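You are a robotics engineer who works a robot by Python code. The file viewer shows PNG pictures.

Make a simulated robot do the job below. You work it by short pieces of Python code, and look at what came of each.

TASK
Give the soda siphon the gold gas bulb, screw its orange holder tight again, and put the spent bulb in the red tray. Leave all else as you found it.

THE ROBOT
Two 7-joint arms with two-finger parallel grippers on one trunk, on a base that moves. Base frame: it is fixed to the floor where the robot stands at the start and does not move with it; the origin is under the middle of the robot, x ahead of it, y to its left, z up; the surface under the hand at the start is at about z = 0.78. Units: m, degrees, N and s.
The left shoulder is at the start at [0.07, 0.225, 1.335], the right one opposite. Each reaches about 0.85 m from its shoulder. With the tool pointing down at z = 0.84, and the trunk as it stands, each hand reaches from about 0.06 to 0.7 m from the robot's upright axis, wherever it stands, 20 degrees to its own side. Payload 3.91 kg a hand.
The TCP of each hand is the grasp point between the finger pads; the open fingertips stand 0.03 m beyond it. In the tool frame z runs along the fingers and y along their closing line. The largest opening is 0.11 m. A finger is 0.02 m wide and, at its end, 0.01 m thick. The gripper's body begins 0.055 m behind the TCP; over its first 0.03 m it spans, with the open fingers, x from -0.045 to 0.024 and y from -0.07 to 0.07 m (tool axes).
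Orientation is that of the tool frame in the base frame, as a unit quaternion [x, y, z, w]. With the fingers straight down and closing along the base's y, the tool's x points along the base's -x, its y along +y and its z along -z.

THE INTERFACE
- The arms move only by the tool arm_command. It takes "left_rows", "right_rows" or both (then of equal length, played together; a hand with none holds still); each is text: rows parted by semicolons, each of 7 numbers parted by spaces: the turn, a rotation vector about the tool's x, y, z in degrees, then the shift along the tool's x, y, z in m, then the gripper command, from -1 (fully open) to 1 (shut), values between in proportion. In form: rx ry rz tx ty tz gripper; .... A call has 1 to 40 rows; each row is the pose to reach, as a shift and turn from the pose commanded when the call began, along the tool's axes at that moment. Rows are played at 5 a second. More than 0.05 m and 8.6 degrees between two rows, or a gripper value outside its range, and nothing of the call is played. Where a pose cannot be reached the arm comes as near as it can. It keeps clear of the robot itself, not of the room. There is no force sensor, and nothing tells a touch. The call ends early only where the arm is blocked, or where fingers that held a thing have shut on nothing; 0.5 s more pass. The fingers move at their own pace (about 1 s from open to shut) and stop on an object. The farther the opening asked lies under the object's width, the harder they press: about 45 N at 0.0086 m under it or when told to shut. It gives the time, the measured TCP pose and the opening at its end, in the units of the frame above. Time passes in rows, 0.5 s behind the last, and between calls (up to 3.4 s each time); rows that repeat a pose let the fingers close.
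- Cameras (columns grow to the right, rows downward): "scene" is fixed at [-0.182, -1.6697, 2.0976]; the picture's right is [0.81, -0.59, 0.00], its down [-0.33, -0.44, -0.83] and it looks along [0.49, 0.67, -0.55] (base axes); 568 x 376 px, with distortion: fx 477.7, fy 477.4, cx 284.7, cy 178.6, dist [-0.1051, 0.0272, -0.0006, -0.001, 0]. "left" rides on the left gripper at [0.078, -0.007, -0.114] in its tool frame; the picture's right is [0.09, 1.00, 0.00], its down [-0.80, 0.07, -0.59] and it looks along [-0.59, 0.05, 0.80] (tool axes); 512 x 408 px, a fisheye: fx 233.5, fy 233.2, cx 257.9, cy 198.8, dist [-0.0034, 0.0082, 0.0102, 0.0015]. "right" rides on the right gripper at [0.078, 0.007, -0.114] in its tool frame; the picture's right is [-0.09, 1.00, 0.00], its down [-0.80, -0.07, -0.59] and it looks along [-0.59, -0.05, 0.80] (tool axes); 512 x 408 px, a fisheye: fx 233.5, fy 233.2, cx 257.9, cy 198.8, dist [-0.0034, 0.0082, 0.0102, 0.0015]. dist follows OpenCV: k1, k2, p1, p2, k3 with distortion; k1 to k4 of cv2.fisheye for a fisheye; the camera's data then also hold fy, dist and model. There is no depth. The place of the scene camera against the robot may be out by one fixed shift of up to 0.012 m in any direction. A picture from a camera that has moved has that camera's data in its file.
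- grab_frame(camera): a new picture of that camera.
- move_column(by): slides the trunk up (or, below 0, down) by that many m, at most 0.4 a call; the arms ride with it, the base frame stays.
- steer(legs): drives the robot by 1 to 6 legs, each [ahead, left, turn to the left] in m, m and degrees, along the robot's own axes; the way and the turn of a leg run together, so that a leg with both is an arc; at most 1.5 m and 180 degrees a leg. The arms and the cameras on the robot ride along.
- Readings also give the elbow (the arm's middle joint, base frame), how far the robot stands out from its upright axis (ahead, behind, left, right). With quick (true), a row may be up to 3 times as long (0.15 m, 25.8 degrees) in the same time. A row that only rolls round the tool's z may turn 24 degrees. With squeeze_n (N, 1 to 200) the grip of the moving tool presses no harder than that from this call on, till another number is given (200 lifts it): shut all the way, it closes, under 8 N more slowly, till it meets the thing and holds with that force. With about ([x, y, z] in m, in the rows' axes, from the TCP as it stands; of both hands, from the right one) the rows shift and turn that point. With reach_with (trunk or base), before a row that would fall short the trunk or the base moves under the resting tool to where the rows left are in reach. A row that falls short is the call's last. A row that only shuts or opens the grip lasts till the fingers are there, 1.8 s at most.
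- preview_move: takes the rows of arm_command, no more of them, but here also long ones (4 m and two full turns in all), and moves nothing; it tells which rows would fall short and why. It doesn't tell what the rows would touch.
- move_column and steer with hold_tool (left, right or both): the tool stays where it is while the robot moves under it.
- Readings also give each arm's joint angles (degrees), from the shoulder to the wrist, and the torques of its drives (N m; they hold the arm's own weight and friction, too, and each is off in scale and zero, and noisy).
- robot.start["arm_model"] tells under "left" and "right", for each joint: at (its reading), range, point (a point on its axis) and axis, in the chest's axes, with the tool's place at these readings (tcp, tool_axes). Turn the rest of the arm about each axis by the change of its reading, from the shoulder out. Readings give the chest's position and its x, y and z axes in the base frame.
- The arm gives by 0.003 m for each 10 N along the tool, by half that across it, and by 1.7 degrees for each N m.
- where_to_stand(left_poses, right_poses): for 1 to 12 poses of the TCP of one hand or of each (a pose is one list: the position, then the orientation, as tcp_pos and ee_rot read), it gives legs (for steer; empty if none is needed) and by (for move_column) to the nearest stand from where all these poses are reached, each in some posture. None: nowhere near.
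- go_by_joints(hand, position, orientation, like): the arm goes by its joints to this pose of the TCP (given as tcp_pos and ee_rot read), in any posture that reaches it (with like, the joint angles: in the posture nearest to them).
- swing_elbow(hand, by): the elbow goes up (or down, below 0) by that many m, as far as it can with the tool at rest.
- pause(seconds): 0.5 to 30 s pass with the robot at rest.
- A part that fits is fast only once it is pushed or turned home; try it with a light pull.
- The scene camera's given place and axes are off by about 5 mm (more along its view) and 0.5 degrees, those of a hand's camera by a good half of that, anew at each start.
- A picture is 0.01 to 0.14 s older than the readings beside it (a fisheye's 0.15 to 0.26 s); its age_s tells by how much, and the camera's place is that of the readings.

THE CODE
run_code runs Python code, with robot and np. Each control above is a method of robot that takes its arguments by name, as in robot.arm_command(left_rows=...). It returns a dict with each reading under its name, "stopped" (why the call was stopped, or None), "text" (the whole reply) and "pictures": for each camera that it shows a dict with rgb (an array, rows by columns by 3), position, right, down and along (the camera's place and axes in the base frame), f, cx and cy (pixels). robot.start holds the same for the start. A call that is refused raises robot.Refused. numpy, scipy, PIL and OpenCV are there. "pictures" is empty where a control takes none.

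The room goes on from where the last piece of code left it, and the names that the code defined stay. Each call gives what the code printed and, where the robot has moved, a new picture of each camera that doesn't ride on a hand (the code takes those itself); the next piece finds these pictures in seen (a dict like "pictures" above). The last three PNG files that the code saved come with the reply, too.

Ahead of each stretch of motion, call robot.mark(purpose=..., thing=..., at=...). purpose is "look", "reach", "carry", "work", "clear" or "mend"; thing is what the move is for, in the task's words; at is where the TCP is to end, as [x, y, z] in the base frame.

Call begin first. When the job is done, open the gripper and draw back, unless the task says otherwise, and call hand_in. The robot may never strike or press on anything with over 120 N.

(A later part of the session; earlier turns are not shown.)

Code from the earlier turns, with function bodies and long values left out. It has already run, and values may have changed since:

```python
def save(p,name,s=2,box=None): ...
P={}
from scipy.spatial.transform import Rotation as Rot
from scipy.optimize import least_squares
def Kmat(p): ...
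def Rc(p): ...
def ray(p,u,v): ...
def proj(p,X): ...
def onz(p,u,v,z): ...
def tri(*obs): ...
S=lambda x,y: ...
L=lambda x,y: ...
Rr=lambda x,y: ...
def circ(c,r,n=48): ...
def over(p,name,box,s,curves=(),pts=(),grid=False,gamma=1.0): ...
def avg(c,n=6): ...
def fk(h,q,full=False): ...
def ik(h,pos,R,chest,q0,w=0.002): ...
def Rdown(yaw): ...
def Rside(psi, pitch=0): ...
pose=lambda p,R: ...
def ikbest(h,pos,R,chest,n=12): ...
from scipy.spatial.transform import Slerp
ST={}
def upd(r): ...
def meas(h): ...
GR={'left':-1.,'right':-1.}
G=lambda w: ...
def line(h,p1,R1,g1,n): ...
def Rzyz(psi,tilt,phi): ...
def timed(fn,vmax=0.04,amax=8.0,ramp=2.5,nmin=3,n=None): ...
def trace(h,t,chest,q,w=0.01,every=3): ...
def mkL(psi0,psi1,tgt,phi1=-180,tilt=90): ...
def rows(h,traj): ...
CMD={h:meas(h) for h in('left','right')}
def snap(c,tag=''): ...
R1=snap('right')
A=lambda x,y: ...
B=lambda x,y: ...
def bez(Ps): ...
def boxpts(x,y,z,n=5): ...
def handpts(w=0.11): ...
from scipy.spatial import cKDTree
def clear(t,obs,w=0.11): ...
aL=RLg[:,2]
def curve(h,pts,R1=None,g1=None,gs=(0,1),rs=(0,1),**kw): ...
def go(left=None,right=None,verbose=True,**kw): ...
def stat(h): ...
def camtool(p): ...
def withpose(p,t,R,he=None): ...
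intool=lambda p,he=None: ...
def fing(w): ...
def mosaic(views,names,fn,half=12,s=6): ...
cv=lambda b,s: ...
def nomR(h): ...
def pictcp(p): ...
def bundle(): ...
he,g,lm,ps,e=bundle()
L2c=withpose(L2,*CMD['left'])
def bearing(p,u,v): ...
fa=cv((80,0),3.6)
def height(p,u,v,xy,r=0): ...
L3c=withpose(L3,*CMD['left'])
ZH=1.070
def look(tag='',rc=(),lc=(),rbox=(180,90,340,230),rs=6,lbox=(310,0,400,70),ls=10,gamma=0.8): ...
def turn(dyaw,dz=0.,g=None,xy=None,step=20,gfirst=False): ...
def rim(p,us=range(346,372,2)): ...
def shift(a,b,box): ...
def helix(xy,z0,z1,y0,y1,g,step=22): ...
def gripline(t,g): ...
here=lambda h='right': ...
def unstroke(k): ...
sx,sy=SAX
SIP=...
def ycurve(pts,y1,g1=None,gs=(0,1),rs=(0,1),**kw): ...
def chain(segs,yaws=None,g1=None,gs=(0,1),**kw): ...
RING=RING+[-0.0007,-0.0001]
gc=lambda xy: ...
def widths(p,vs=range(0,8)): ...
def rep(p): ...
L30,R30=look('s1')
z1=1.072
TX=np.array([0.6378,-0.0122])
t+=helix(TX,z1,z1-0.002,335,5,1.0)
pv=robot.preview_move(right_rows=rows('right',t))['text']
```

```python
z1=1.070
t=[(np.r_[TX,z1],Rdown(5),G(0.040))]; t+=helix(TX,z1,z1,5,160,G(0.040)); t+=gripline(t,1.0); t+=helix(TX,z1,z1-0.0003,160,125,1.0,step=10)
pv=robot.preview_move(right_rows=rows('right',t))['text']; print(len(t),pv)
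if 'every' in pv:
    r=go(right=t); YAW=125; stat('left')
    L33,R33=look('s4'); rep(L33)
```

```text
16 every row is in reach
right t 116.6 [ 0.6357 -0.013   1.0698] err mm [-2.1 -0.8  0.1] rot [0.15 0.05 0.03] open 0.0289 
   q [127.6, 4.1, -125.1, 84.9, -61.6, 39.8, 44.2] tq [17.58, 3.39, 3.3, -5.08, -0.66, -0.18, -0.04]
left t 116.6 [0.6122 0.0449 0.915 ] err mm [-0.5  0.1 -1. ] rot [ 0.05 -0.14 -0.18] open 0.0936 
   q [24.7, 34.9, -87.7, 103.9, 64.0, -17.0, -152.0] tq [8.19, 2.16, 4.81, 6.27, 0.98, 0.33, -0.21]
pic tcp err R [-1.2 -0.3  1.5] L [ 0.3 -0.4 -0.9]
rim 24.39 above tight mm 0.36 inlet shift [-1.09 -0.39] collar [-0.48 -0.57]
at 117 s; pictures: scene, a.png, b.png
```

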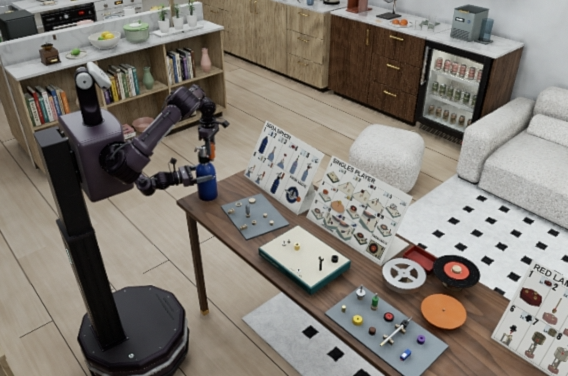

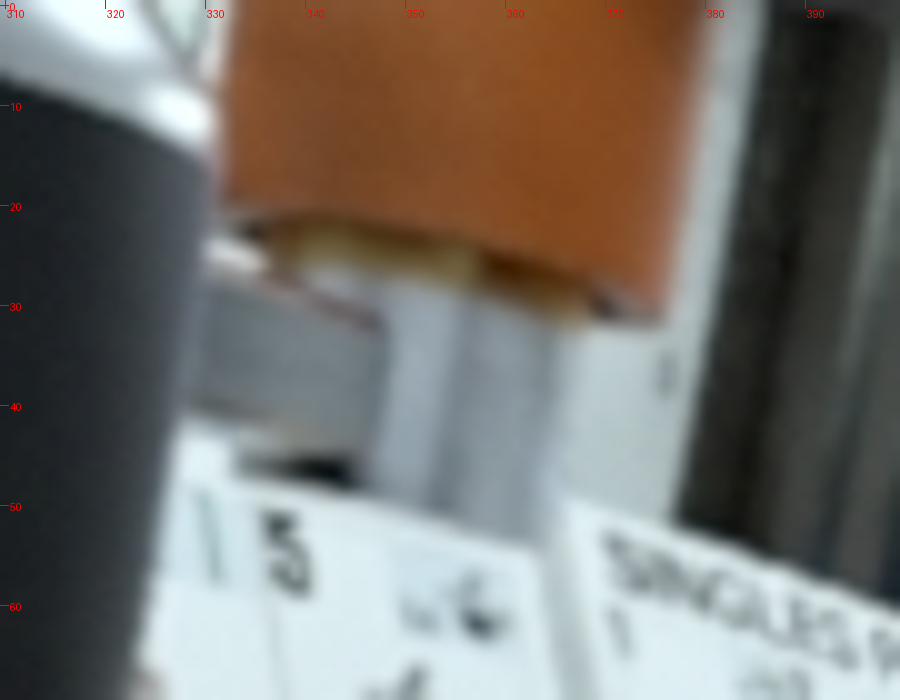

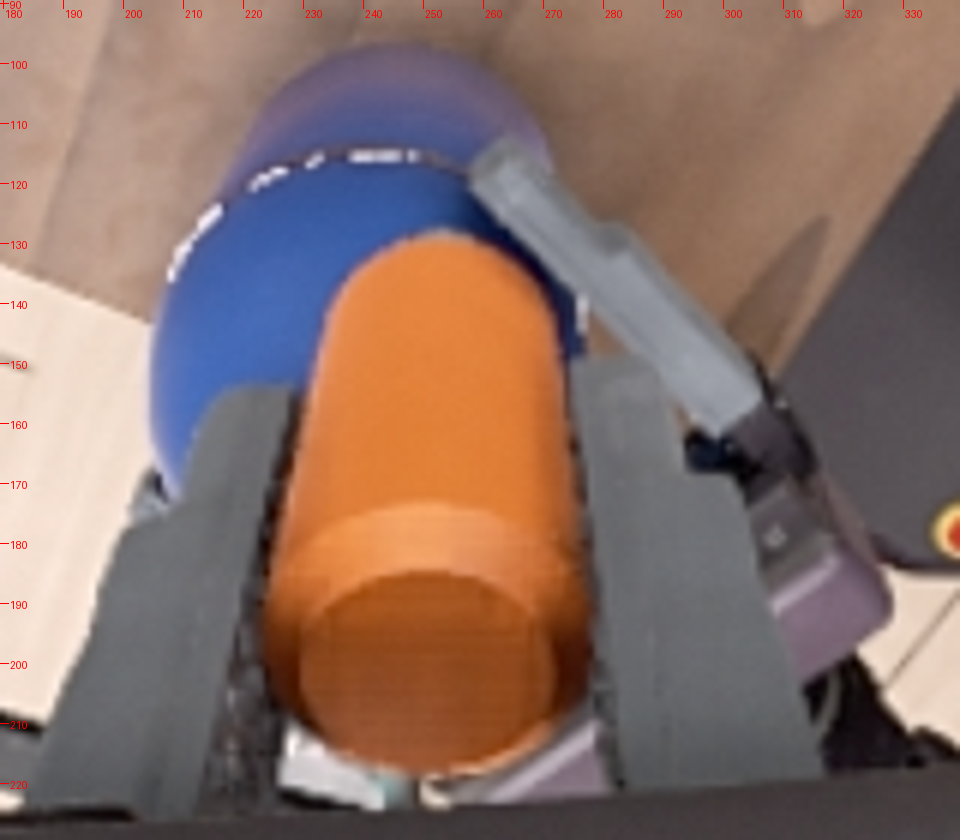

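```python
offx=0.0012; C=TX+offx*Rdown(160)[:2,0]
def tstep(d,n=3):
    global YAW
    ys=YAW-np.linspace(0,d,n+1)[1:]
    r=go(right=[(np.r_[C-offx*Rdown(y)[:2,0],1.0695],Rdown(y),1.0) for y in ys]); YAW-=d
    lag=-Rot.from_matrix(CMD['right'][1].T@meas('right')[1]).as_rotvec(degrees=True)[2]
    return ST['right_joint torques'][6]+0.07,lag
for d in(24,12,12):
    tq,lag=tstep(d); print('yaw',YAW,'torque',round(tq,2),'lag',round(lag,2))
    if tq>0.25 or lag>0.8: break
stat('left'); L34,R34=look('s5'); rep(L34)
```

```text
right t 117.5 [ 0.6355 -0.0119  1.0708] err mm [-3.2 -0.5  1.3] rot [-0.02  0.16 -0.61] open 0.0289 
   q [124.4, 5.1, -120.7, 82.9, -67.6, 37.0, 64.2] tq [17.88, 2.61, 4.26, -5.19, -0.29, -0.22, 0.14]
yaw 101 torque 0.21 lag 0.61
right t 118.4 [ 0.6357 -0.0116  1.0705] err mm [-3.2 -0.2  1. ] rot [-0.16  0.16 -1.  ] open 0.0293 
   q [122.9, 5.8, -118.5, 82.3, -70.3, 35.5, 74.3] tq [17.93, 2.25, 4.37, -4.97, -0.16, -0.22, 0.55]
yaw 89 torque 0.62 lag 1.0
left t 118.4 [0.6123 0.0455 0.9136] err mm [-0.4  0.7 -2.4] rot [-0.69 -0.21 -0.27] open 0.0936 
   q [25.0, 35.7, -87.8, 104.3, 63.1, -16.7, -151.1] tq [8.22, 0.14, 4.93, 7.68, 1.01, 0.81, -0.22]
pic tcp err R [-2.8 -1.   0.9] L [ 1.  -0.2  0.2]
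rim 24.88 above tight mm 0.07 inlet shift [-0.45 -0.34] collar [-0.55 -0.6 ]
at 118 s; pictures: scene, a.png, b.png
```

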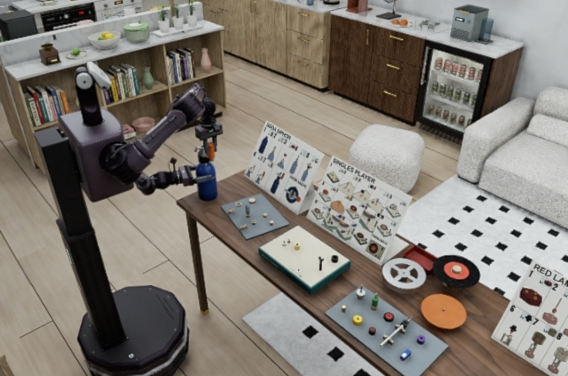

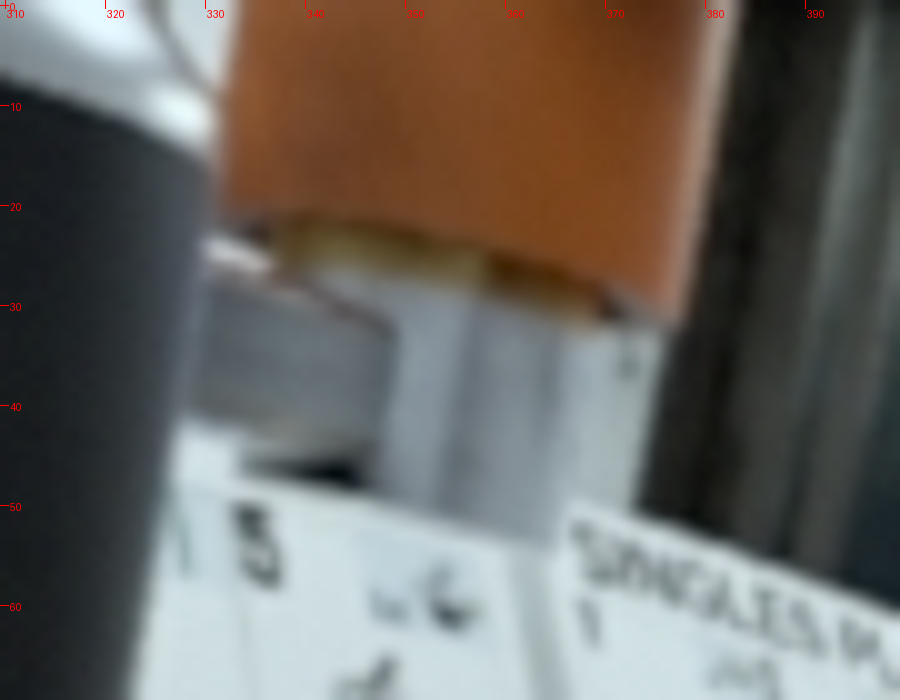

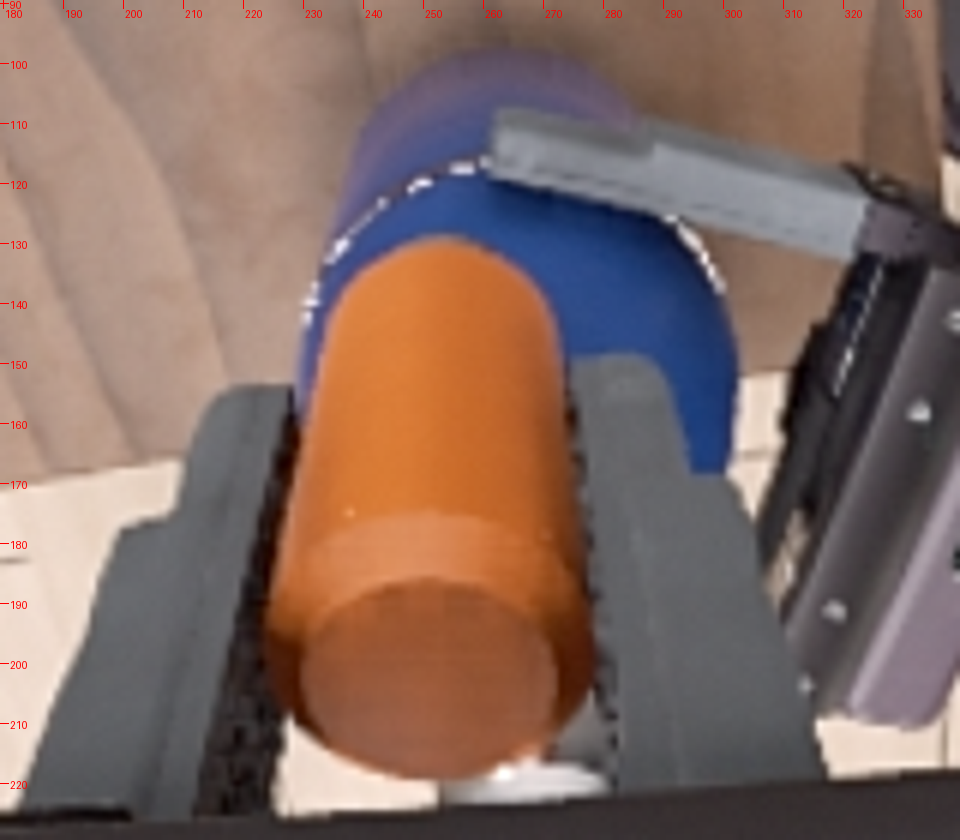

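```python
tq,lag=tstep(6,2); print('yaw',YAW,'torque',round(tq,2),'lag',round(lag,2))
stat('left'); L35,R35=look('s6'); rep(L35); print('bg shift',shift(L34,L35,(380,60,440,140)))
```

```text
right t 119.1 [ 0.6359 -0.0113  1.0704] err mm [-3.2  0.1  0.9] rot [-0.08  0.09 -0.68] open 0.0289 
   q [122.7, 6.0, -118.3, 82.2, -70.5, 35.3, 80.5] tq [17.74, 2.66, 4.48, -5.18, -0.18, -0.21, 0.38]
yaw 83 torque 0.45 lag 0.68
left t 119.1 [0.6122 0.0453 0.9136] err mm [-0.5  0.5 -2.4] rot [-0.53 -0.21 -0.27] open 0.0936 
   q [24.9, 35.5, -87.8, 104.2, 63.3, -16.8, -151.4] tq [8.53, -0.17, 5.29, 7.57, 1.0, 0.7, -0.29]
pic tcp err R [-2.3 -1.3 -0.2] L [ 0.9  0.3 -1.5]
rim 25.17 above tight mm -0.11 inlet shift [-0.44 -0.36] collar [-0.59 -0.58]
bg shift [0.99 0.31]
at 119 s; pictures: scene, a.png, b.png
```

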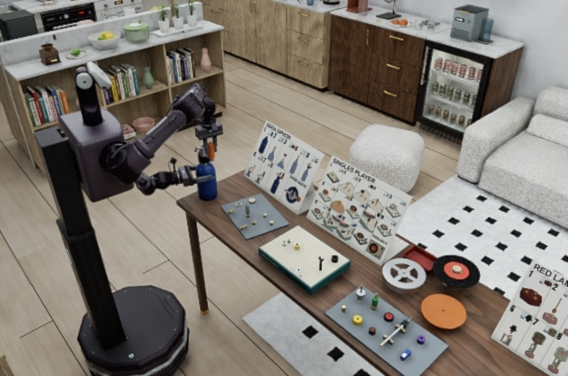

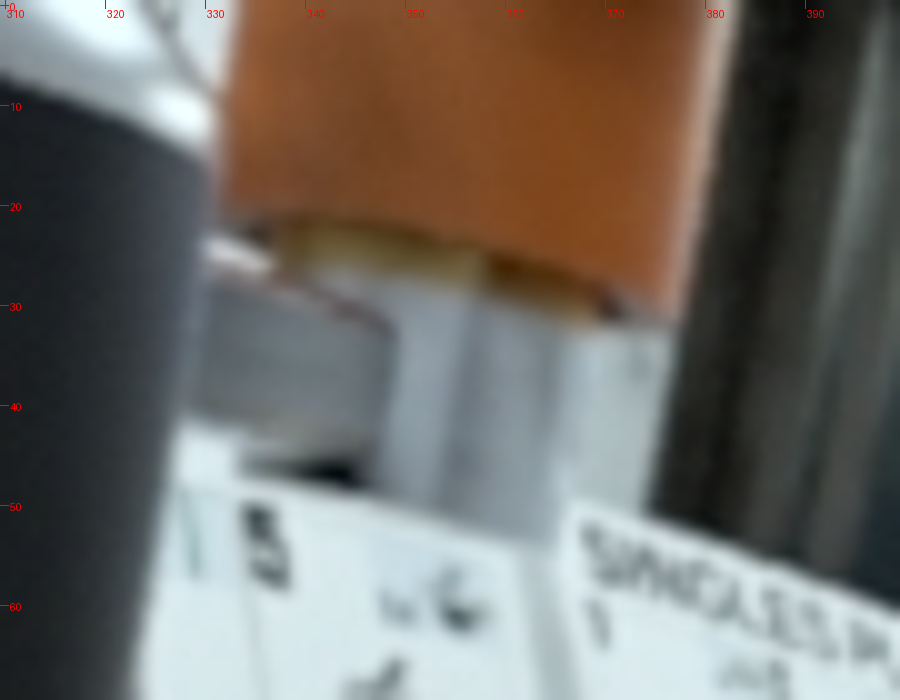

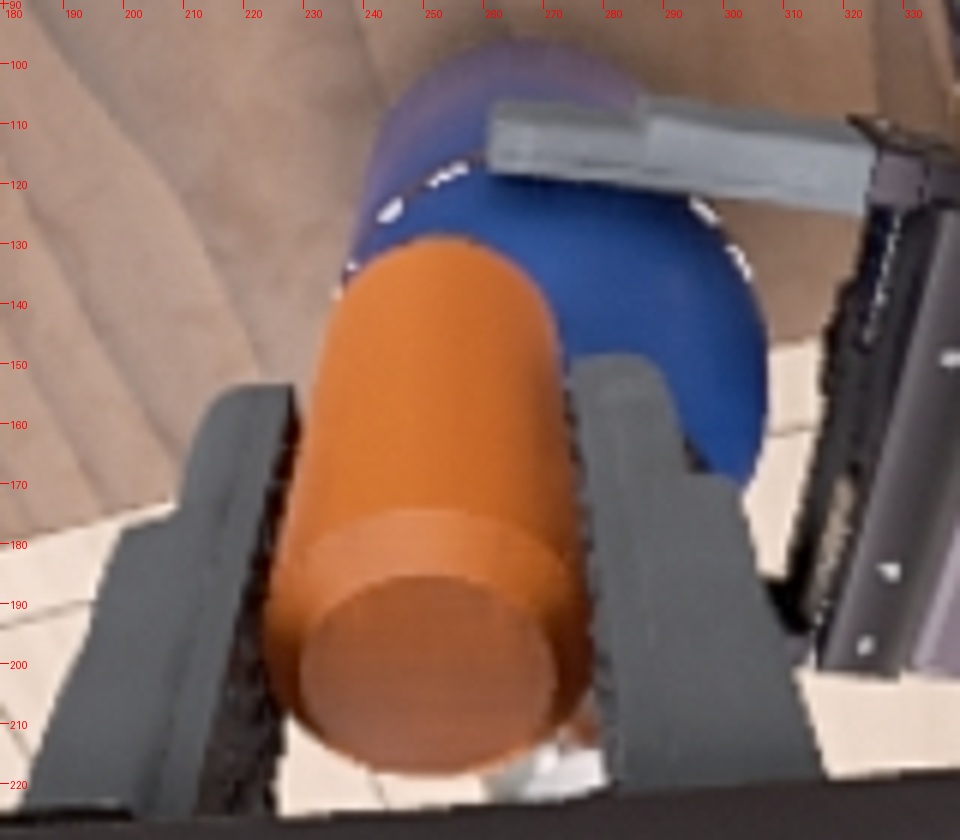

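```python
R1c=withpose(R1,*ps['R1']); 
over(L3c,'a.png',(410,60,512,200),9,grid=True)
over(R1c,'b.png',(15,185,125,270),11,grid=True,gamma=0.8)
over(P['scene'],'c.png',(365,185,495,335),8,grid=True,gamma=0.8)
```

```text
at 119 s; pictures: a.png, b.png, c.png
```

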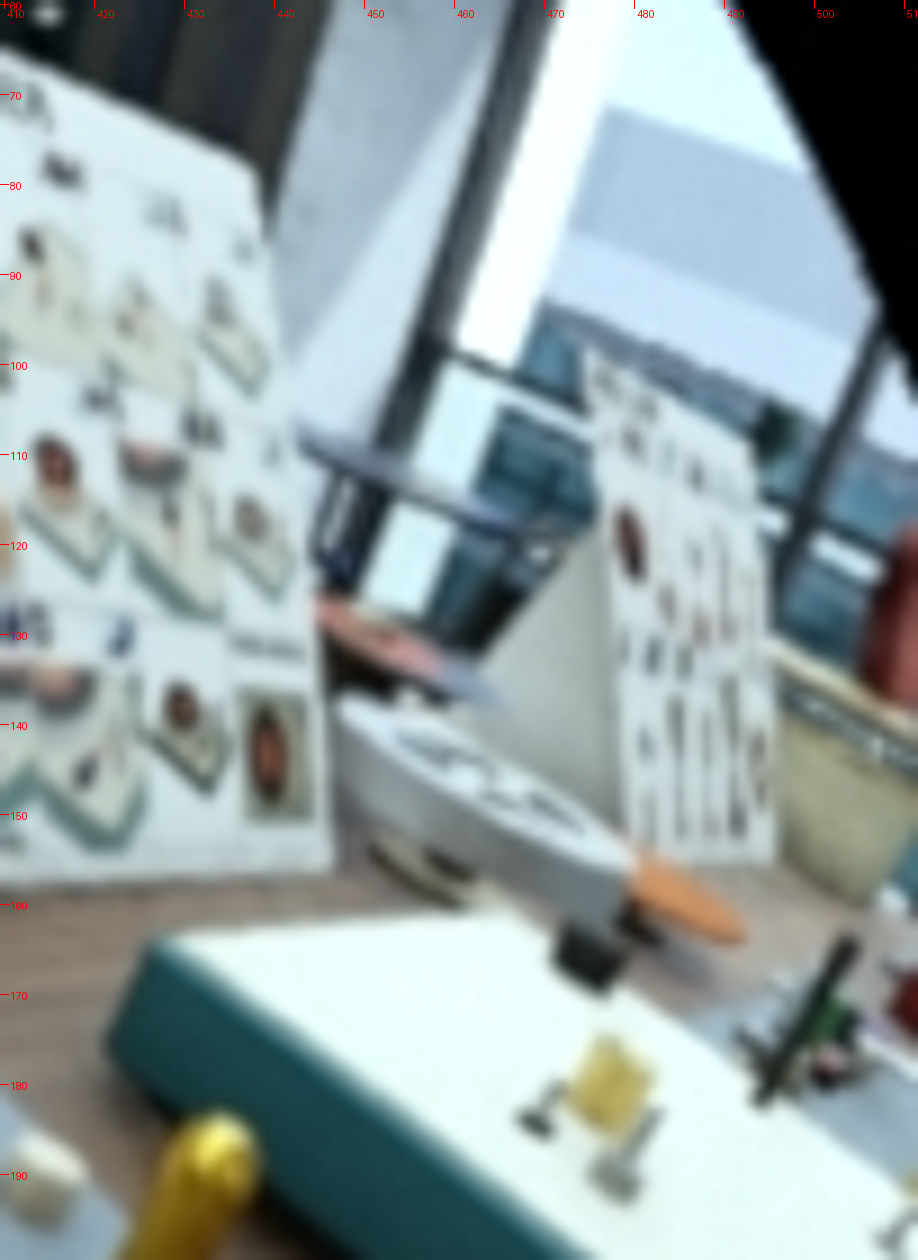

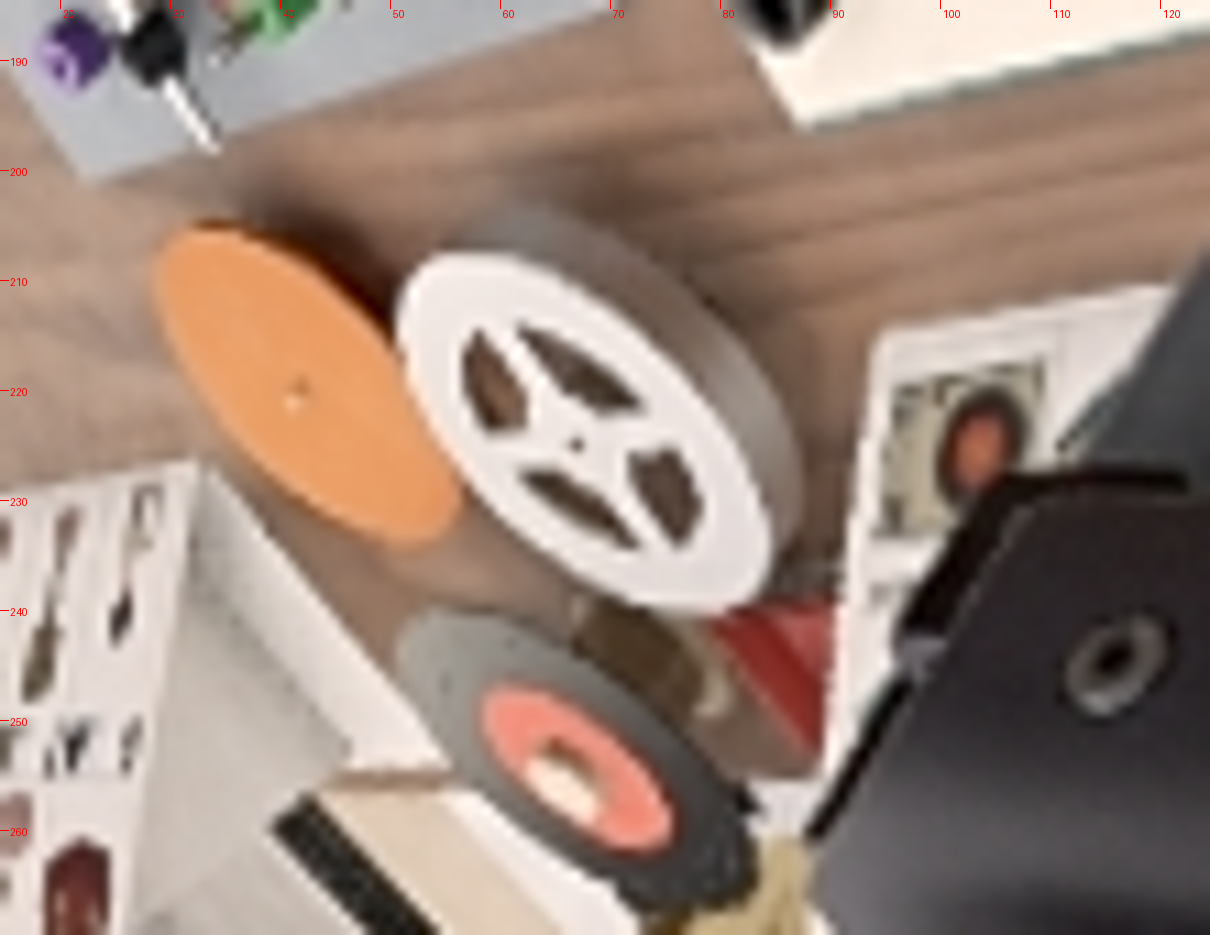

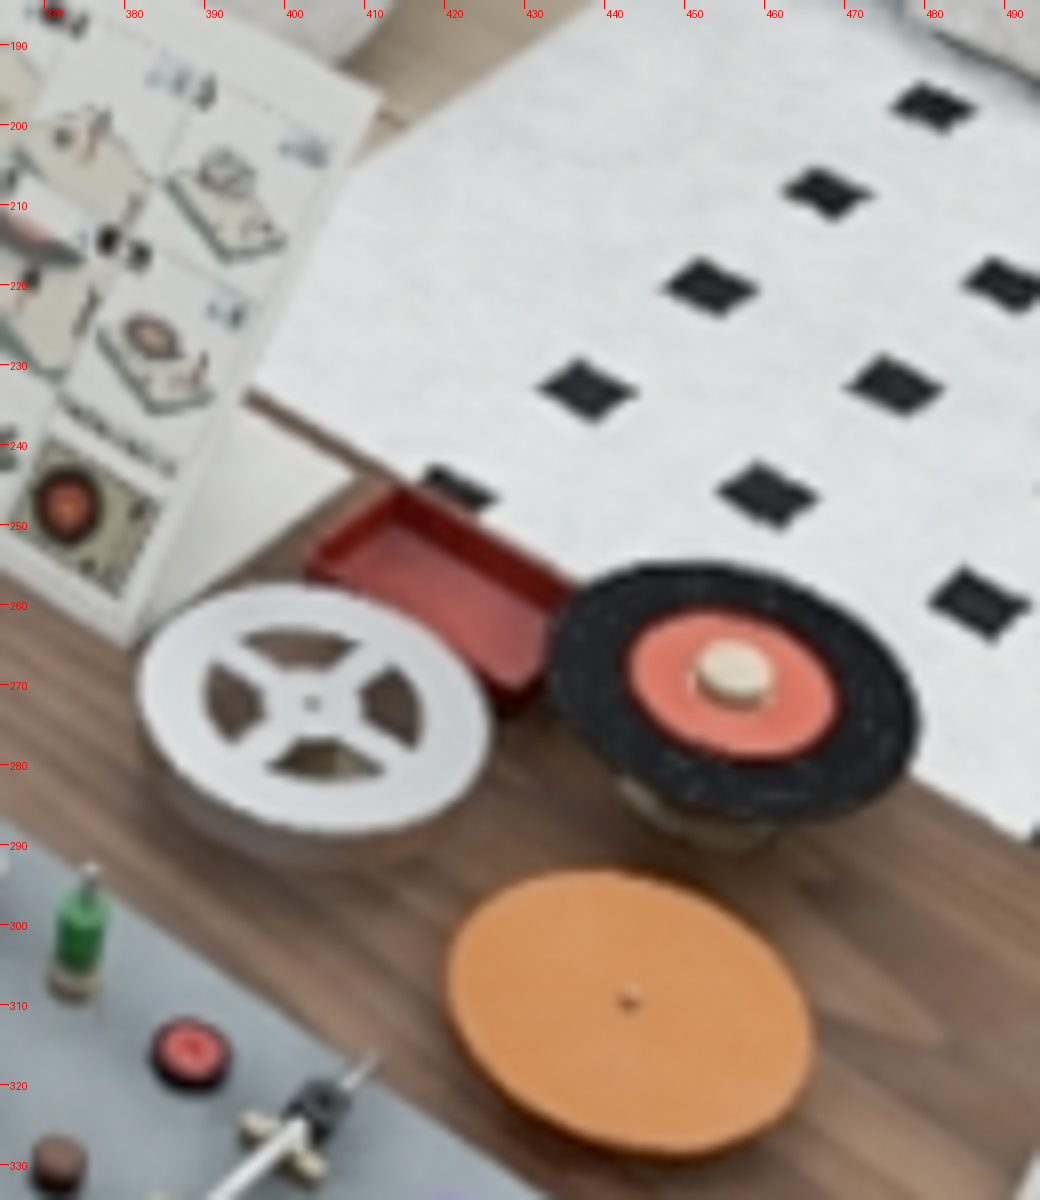

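```python
SC=dict(P['scene'])
sob=dict(ring=S(543,835),big=S(468,752),p1=S(732,895),p2=S(680,836),disc=S(577,718),c1=S(533,1035),c2=S(328,767),c3=S(875,910),c4=S(648,666),ht=S(245,268))
def scp(x):
    q=dict(P['scene']); q['position']=q['position']+x[:3]*1e-3; Q=Rot.from_rotvec(x[3:],degrees=True).as_matrix()@Rc(q); q['right'],q['down'],q['along']=Q.T; return q
s_=least_squares(lambda x:np.r_[np.concatenate([(proj(scp(x),lm[n])[0]-o[1:])/0.3 for n,o in sob.items()]),x[:3]/7,x[3:]/0.4],np.zeros(6)); SC=scp(s_.x); print(s_.x)
a_=lambda x,y:(L3c,*cv((410,60),9)(x,y)); b_=lambda x,y:(R1c,*cv((15,185),11)(x,y)); c_=lambda x,y:(SC,*cv((365,185),8)(x,y))
pl,e=tri(a_(488,785),b_(577,443),c_(313,703)); print('platter',pl,e,np.linalg.norm(onz(*c_(494,722),pl[2])-pl))
rc,e=tri(a_(372,637),b_(577,768),c_(733,684)); print('record',rc,e,np.linalg.norm(onz(*c_(922,718),rc[2])-rc))
print('sign bottom',tri(a_(335,870),b_(877,333),c_(128,648)),'top',tri(a_(255,167),c_(385,95)),'back foot',onz(*c_(358,473),0.785))
for q in[(305,555),(402,485),(585,588),(512,703)]: print('tray rim',onz(*c_(*q),0.808))
print('tray far corner',tri(b_(818,772),c_(585,588)))
print('floor corner',onz(*c_(398,525),0.787))
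sc_=lambda x,y:(SC,x/2.5,y/2.5); l2=lambda x,y:(L2c,*fa(x,y))
print('sign2 top-left',tri(sc_(830,389),l2(978,168)),'sign1 top-right',tri(sc_(811,385),l2(958,168)))
print('sign3 top-left',tri(sc_(1335,648),a_(585,345)),'bottom',tri(sc_(1229,845),b_(203,462)))
print('player post',tri(sc_(803,643),a_(848,938)))
```

```text
[-1.9068  0.3779  1.0737  0.0273 -0.1105 -0.1394]
platter [ 0.9298 -0.9049  0.8358] [0.0037, 0.0013, 0.0041] 0.08639709605278255
record [ 1.0813 -1.0265  0.8515] [0.0053, 0.0036, 0.0051] 0.08964581070104595
sign bottom (array([ 0.931 , -0.7914,  0.7851]), [0.0035, 0.0028, 0.0035]) top (array([ 1.0788, -0.7782,  1.0497]), [0.0023, 0.0023]) back foot [ 1.1272 -0.7708  0.785 ]
tray rim [ 1.0354 -0.8124  0.808 ]
tray rim [ 1.1154 -0.8066  0.808 ]
tray rim [ 1.1294 -0.9139  0.808 ]
tray rim [ 1.0365 -0.9445  0.808 ]
tray far corner (array([ 1.1127, -0.9228,  0.8212]), [0.0023, 0.0023])
floor corner [ 1.111 -0.812  0.787]
sign2 top-left (array([ 1.0409, -0.3554,  1.0472]), [0.0033, 0.0033]) sign1 top-right (array([ 1.0254, -0.3232,  1.0428]), [0.0011, 0.0011])
sign3 top-left (array([ 1.1285, -1.2578,  1.0497]), [0.0038, 0.0038]) bottom (array([ 0.9843, -1.2714,  0.7801]), [0.0024, 0.0024])
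player post (array([ 0.697 , -0.7012,  0.8928]), [0.0022, 0.0022])
at 119 s; pictures: none, as the robot has not moved
```

```python
Rp=Rzyz(0,60,180); ap=Rp[:,2]
gp=np.r_[RING,0.839]; tp=gp-0.017*ap
sv=(dict(CMD),dict(GR))
GR['right']=G(0.046); GR['left']=-1.
p0=CMD['right'][0]; ex=Rdown(83)[:,0]
b1=bez([p0,p0+0.035*ex]); b2=bez([p0+0.035*ex,p0+0.16*ex,tp-0.17*ap+[0,0,0.05],tp-0.05*ap]); b3=bez([tp-0.05*ap,tp])
def fnR(s):
    x=s*3
    if x<1: return b1(x),Rdown(83),G(0.046)
    if x<2: u=x-1; return b2(u),Rzyz(0,60*u**1.3,83+97*u),G(0.046)
    return b3(x-2),Rp,G(0.046)
tR=timed(fnR,ramp=3.5,vmax=0.03)
pl0=CMD['left'][0]; endL=np.array([0.495,0.10,0.99])
tL=curve('left',[pl0-0.08*aL,pl0-0.125*aL,endL],Rzyz(-25,90,-180),rs=(0.5,1),n=len(tR),ramp=5)
SIP2=np.vstack([SIP]+[circ((0.636,-0.012,z),.015,12) for z in np.arange(1.017,1.09,.01)]+[np.linspace((sx,sy,1.03),(0.612,0.086,1.03),8),np.linspace((0.612,0.086,1.03),(0.607,0.105,1.0),5)])
print(len(tR),clear(tR,SIP2,0.046),clear(tL,SIP2),sep='\n')
print('lowest body',[round((p+handpts(0.046)[96:]@R.T)[:,2].min(),3) for p,R,g in tR[-4:]])
print(robot.preview_move(left_rows=rows('left',tL),right_rows=rows('right',tR))['text'])
q=trace('right',tR,np.array(ST['chest position']),ST['right_joint angles'])
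CMD,GR=dict(sv[0]),dict(sv[1])
Rt=Rzyz(95,15,0); print(Rt)
for bx in(0.42,0.45,0.48): print(bx,ik('right',np.array([1.082,-0.892,0.822]),Rt,np.array([bx+0.003,-0.66,1.235]),q))
```

```text
21
[0.007 0.006 0.018 0.036 0.041 0.047 0.049 0.052 0.062 0.078 0.093 0.107
 0.119 0.126 0.128 0.132 0.137 0.132 0.131 0.131 0.131]
[0.011 0.011 0.009 0.01  0.01  0.011 0.017 0.021 0.029 0.035 0.043 0.052
 0.06  0.065 0.07  0.072 0.07  0.07  0.069 0.069 0.069]
lowest body [np.float64(0.855), np.float64(0.844), np.float64(0.838), np.float64(0.836)]
every row is in reach
1 [ 122.    6. -119.   81.  -70.   36.   80.] 0.001 [ 0.45 -0.24  1.39]
4 [ 125.   17. -122.   92.  -68.   31.   71.] 0.004 [ 0.43 -0.29  1.4 ]
7 [ 131.   31. -127.  112.  -61.   15.   54.] 0.004 [ 0.4  -0.36  1.4 ]
10 [ 133.   41. -136.  126.  -54.   -8.   35.] 0.005 [ 0.37 -0.41  1.39]
13 [ 127.   45. -147.  132.  -41.  -35.    9.] 0.011 [ 0.37 -0.43  1.36]
16 [ 103.   57. -147.  126.    1.  -56.  -54.] 0.054 [ 0.36 -0.47  1.26]
19 [  88.   48. -144.  108.   26.  -54.  -77.] 0.004 [ 0.4  -0.44  1.21]
21 [  86.   46. -142.  105.   23.  -52.  -74.] 0.001 [ 0.4  -0.43  1.21]
[[ 0.0842 -0.9962 -0.0226]
 [-0.9623 -0.0872  0.2578]
 [-0.2588  0.     -0.9659]]
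0.42 (array([  81.,    9., -147.,   23.,  -33.,   58.,   44.]), np.float64(0.01))
0.45 (array([  83.,   17., -127.,   35.,  -53.,   40.,   26.]), np.float64(0.005))
0.48 (array([  81.,   27., -111.,   48.,  -61.,   25.,   21.]), np.float64(0.003))
at 119 s; pictures: scene
```

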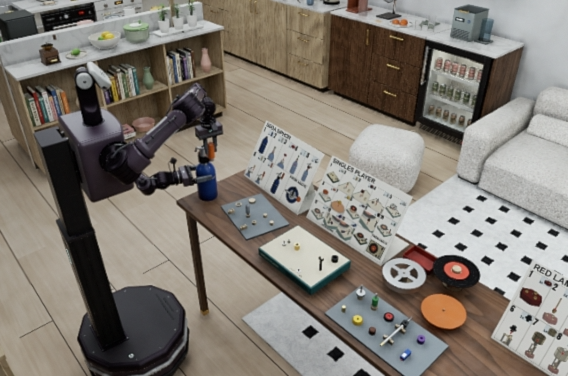

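```python
robot.mark(purpose='clear',thing='soda siphon',at=[float(x) for x in endL])
r=go(left=here('left')+gripline(here('left'),-1.),right=gripline(here(),G(0.046))*2)
L36,R36=look('released'); rep(L36)
robot.mark(purpose='reach',thing='spent bulb',at=[float(x) for x in tp])
r=go(tL,tR)
L37,R37=look('at spent 2',[circ((*RING,0.8023),.0095),circ((*RING,0.848),.0088)],rbox=(150,60,360,235),rs=5,lbox=(150,0,420,235),ls=4)
over(L36,'c.png',(310,0,400,70),10,gamma=0.8,grid=True)
```

```text
left t 120.5 [0.6119 0.0462 0.9148] err mm [-0.8  1.4 -1.2] rot [-0.03 -0.29 -0.28] open 0.1092 
   q [24.7, 35.0, -87.7, 104.0, 64.0, -17.0, -151.8] tq [8.88, 0.76, 5.65, 6.43, 0.83, 0.83, -0.19]
right t 120.5 [ 0.6356 -0.0107  1.0686] err mm [-3.5  0.7 -0.9] rot [-0.23  0.26 -0.19] open 0.0455 
   q [122.5, 5.7, -118.3, 81.8, -70.7, 35.4, 80.8] tq [17.11, 1.41, 4.19, -3.91, -0.06, 0.12, -0.11]
pic tcp err R [-1.2 -0.1  0.3] L [ 0.1 -0.6 -0.4]
rim 26.25 above tight mm -0.75 inlet shift [-0.56  0.58] collar [-0.16  0.24]
left t 125.7 [0.494  0.1011 0.9886] err mm [-1.   1.1 -1.4] rot [ 0.25 -0.22 -0.13] open 0.1092 
   q [19.1, 62.2, -95.6, 135.1, 64.4, -5.8, -158.0] tq [4.94, 6.33, 4.13, 7.35, 0.64, 0.79, -0.18]
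right t 125.7 [ 0.6687 -0.216   0.8478] err mm [-3.3  0.3  0.3] rot [ 0.16  0.26 -0.04] open 0.0455 
   q [74.2, 53.0, -127.8, 106.1, 26.8, -50.5, -88.7] tq [13.51, 0.3, 4.92, 2.86, 1.26, 0.08, -0.09]
pic tcp err R [-2.4 -0.5  1. ] L [ 0.5  0.4 -1.3]
at 126 s; pictures: scene, a.png, b.png, c.png
```

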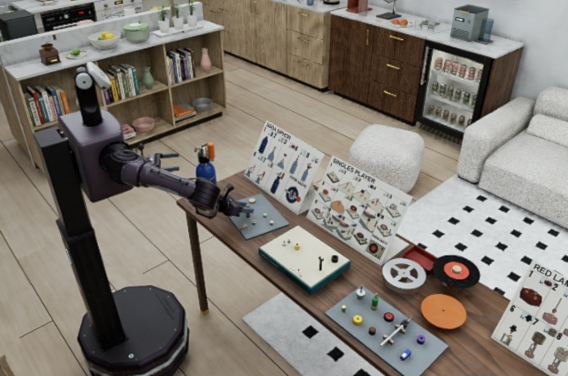

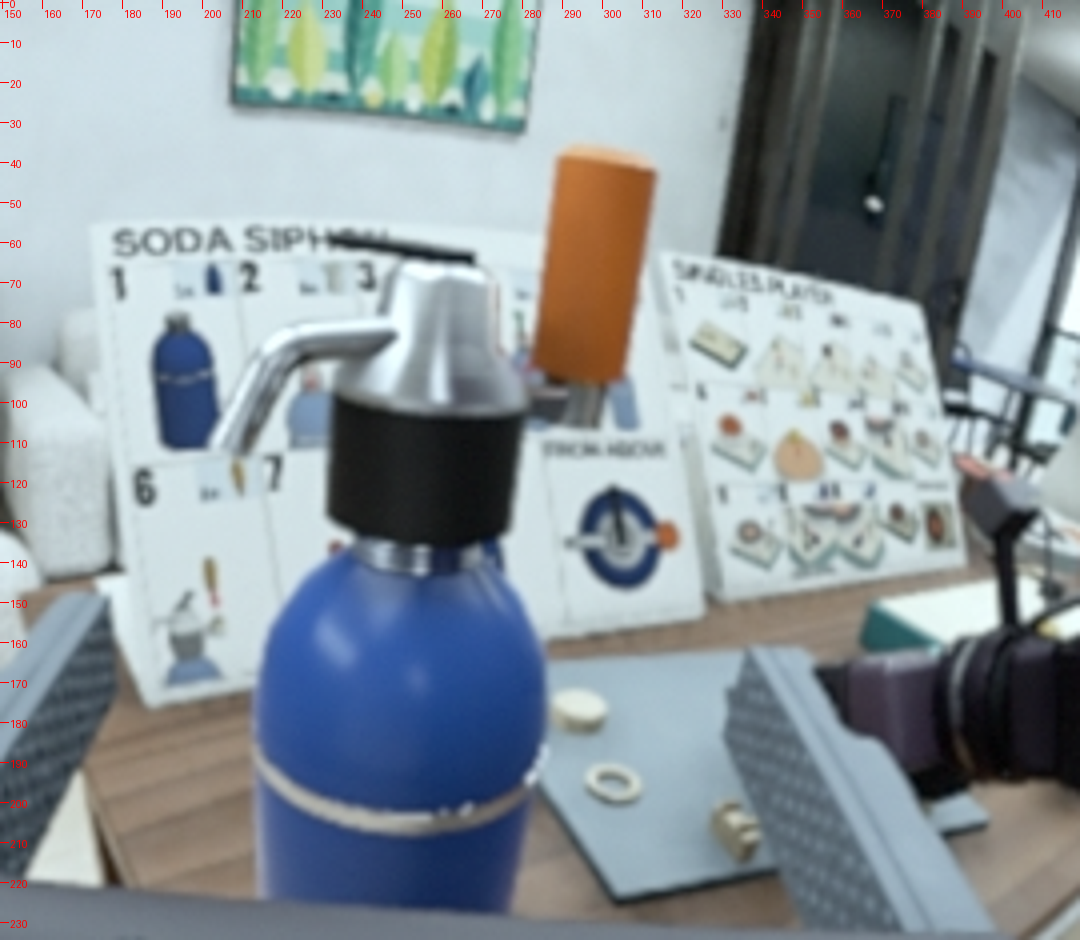

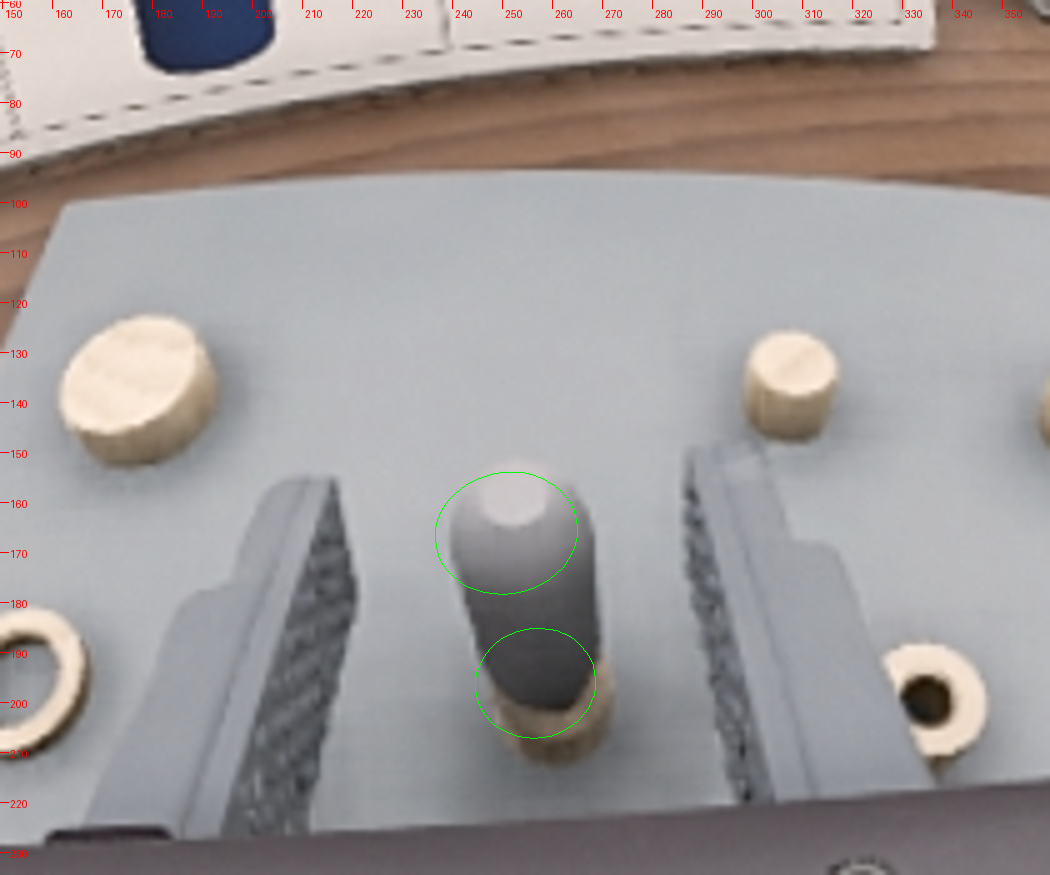

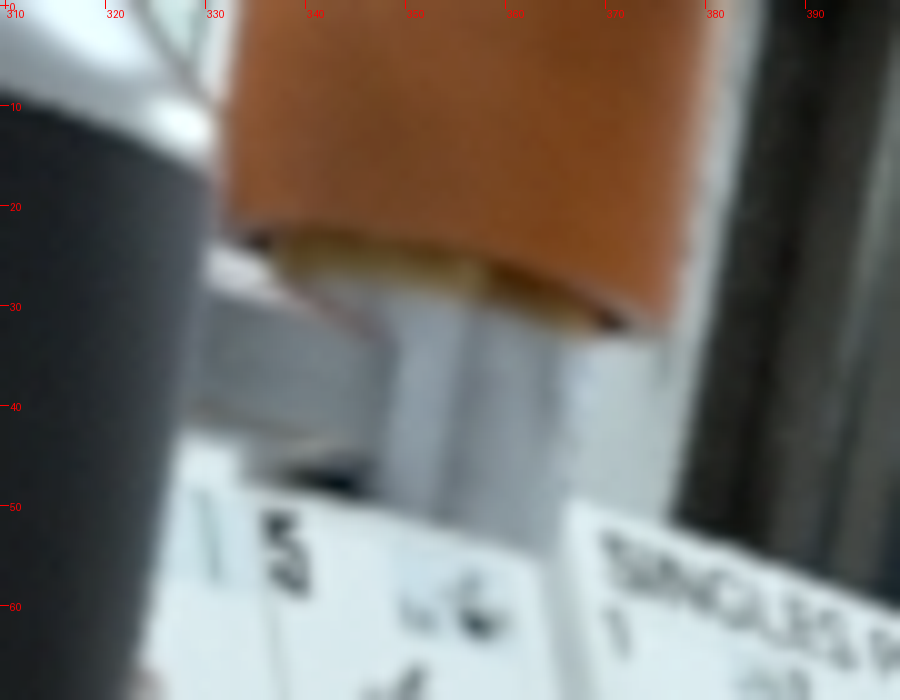

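```python
tp2=tp+[0,-0.0018,0]
r=go(right=[(tp2,Rp,G(0.034)),(tp2,Rp,1.0)],squeeze_n=30)
assert 0.014<ST['right_opening']<0.02
R38=withpose(snap('right'),*CMD['right'])
robot.mark(purpose='carry',thing='spent bulb',at=[1.08,-0.89,0.823])
cp=np.array([0.68,-0.25,0.99])
b1=bez([tp2,tp2+[0,0,0.03]]); b2=bez([tp2+[0,0,0.03],tp2+[0,0,0.09],cp]); sl=Slerp([0,1],Rot.from_matrix([Rp,Rt]))
t=timed(lambda s:(b1(2*s),Rp,1.) if s<.5 else (b2(2*s-1),sl(2*s-1).as_matrix(),1.),ramp=3.5,vmax=0.025)
pv=robot.preview_move(right_rows=rows('right',t))['text']; print(len(t),pv)
if 'every' in pv:
    r=go(right=t); print(r['text'])
    L39,R39=look('spent carried',rbox=(150,60,360,235),rs=5,lbox=(150,0,512,235),ls=3)
def quad(a,b,c,d,n=25): a,b,c,d=map(np.array,(a,b,c,d)); return np.array([(a*(1-u)+b*u)*(1-v)+(d*(1-u)+c*u)*v for u in np.linspace(0,1,n) for v in np.linspace(0,1,n)])
disc=lambda c,r:np.vstack([circ(c,rr,40) for rr in np.linspace(0.01,r,6)])
OB=dict(siphon=SIP2,sign2=quad((0.895,-0.37,.785),(0.931,-0.791,.785),(1.079,-0.778,1.05),(1.041,-0.355,1.05)),sign1=quad((0.86,0.09,.785),(0.885,-0.335,.785),(1.025,-0.323,1.05),(1.0,0.1,1.05)),sign3=quad((0.984,-1.27,.785),(1.02,-1.69,.785),(1.165,-1.68,1.05),(1.128,-1.258,1.05)),player=np.vstack([quad((.58,-.43,.85),(.83,-.42,.85),(.85,-.74,.85),(.58,-.76,.85)),[(0.697,-0.701,0.893)]]),platter=disc(pl,.087),record=disc(rc,.09))
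def armpts(h):
    ch=np.array(ST['chest position']); p,R,pts=fk(h,ST[h+'_joint angles'],True)
    return np.vstack([np.linspace(pts[1],pts[3],10),np.linspace(pts[3],pts[5],10)])+ch,CMD[h][0]+handpts(ST[h+'_opening'])@CMD[h][1].T
for mid in[(0.0,-0.40),(0.03,-0.36)]:
  way=np.vstack([np.linspace((0,0,0),(*mid,0),25),np.linspace((*mid,0),(0.34,-0.66,0),25)])
  for h in('left','right'):
    A_,H_=armpts(h)
    print(mid,h,{n:(round(min(cKDTree(o).query(A_+w)[0].min() for w in way)-0.065,2),round(min(cKDTree(o).query(H_+w)[0].min() for w in way),2)) for n,o in OB.items()}.__repr__().replace('np.float64',''))
```

```text
right t 127.5 [ 0.669  -0.2174  0.8484] err mm [-3.   0.7  0.9] rot [-0.   -0.25 -0.  ] open 0.0163 
   q [72.7, 54.0, -125.3, 106.3, 25.5, -50.1, -89.4] tq [13.61, 0.69, 5.3, 3.33, 1.28, 0.11, 0.0]
19 every row is in reach
right t 131.6 [ 0.6773 -0.2491  0.9895] err mm [-2.7  0.9 -0.5] rot [-0.18  0.03 -0.13] open 0.0163 
   q [96.7, 45.7, -98.0, 77.1, -81.0, 18.5, 27.6] tq [18.31, -2.0, 5.95, -0.3, 0.03, 0.35, -0.03]
time: 131.6
left_tcp_pos: [0.4941, 0.1009, 0.9887]
left_ee_rot: [0.692, -0.152, 0.689, 0.153]
left_opening: 0.1092
left_joint angles: [19.4, 62.2, -96.0, 135.2, 64.5, -5.7, -158.1]
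left_joint torques: [4.2, 5.24, 3.33, 6.73, 0.79, 0.83, -0.23]
left_elbow: [0.2399, 0.4817, 1.0845]
right_tcp_pos: [0.6773, -0.2491, 0.9895]
right_ee_rot: [0.732, -0.669, -0.097, -0.087]
right_opening: 0.0163
right_joint angles: [96.7, 45.7, -98.0, 77.1, -81.0, 18.5, 27.6]
right_joint torques: [18.31, -2.0, 5.95, -0.3, 0.03, 0.35, -0.03]
right_elbow: [0.4123, -0.4272, 1.2583]
right joints allow a turn about the tool's z of: [140.0, -220.0]
trunk travel left (down, up): [-0.73, 0.21]
robot x, y, heading: [0.1226, 0.0014, 0.0]
stands out: [0.618, 0.265, 0.545, 0.496]
chest position: [0.1246, -0.0004, 1.2358]
chest axes: [[1.0, 0.0, -0.0034], [0.0, 1.0, 0.0004], [0.0034, -0.0004, 1.0]]
pic tcp err R [-1.1 -0.4 -1.1] L [ 0.6  0.3 -1.2]
(0.0, -0.4) left {'siphon': ((0.09), (0.04)), 'sign2': ((0.25), (0.11)), 'sign1': ((0.26), (0.19)), 'sign3': ((0.81), (0.67)), 'player': ((0.08), (0.09)), 'platter': ((0.38), (0.24)), 'record': ((0.55), (0.39))}
(0.0, -0.4) right {'siphon': ((0.22), (0.2)), 'sign2': ((0.16), (0.06)), 'sign1': ((0.3), (0.22)), 'sign3': ((0.28), (0.23)), 'player': ((0.22), (0.07)), 'platter': ((0.28), (0.12)), 'record': ((0.26), (0.11))}
(0.03, -0.36) left {'siphon': ((0.08), (0.03)), 'sign2': ((0.25), (0.11)), 'sign1': ((0.26), (0.18)), 'sign3': ((0.81), (0.67)), 'player': ((0.08), (0.09)), 'platter': ((0.38), (0.24)), 'record': ((0.55), (0.39))}
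(0.03, -0.36) right {'siphon': ((0.22), (0.2)), 'sign2': ((0.15), (0.05)), 'sign1': ((0.3), (0.22)), 'sign3': ((0.28), (0.23)), 'player': ((0.22), (0.08)), 'platter': ((0.28), (0.12)), 'record': ((0.26), (0.11))}
at 132 s; pictures: scene, a.png, b.png
```

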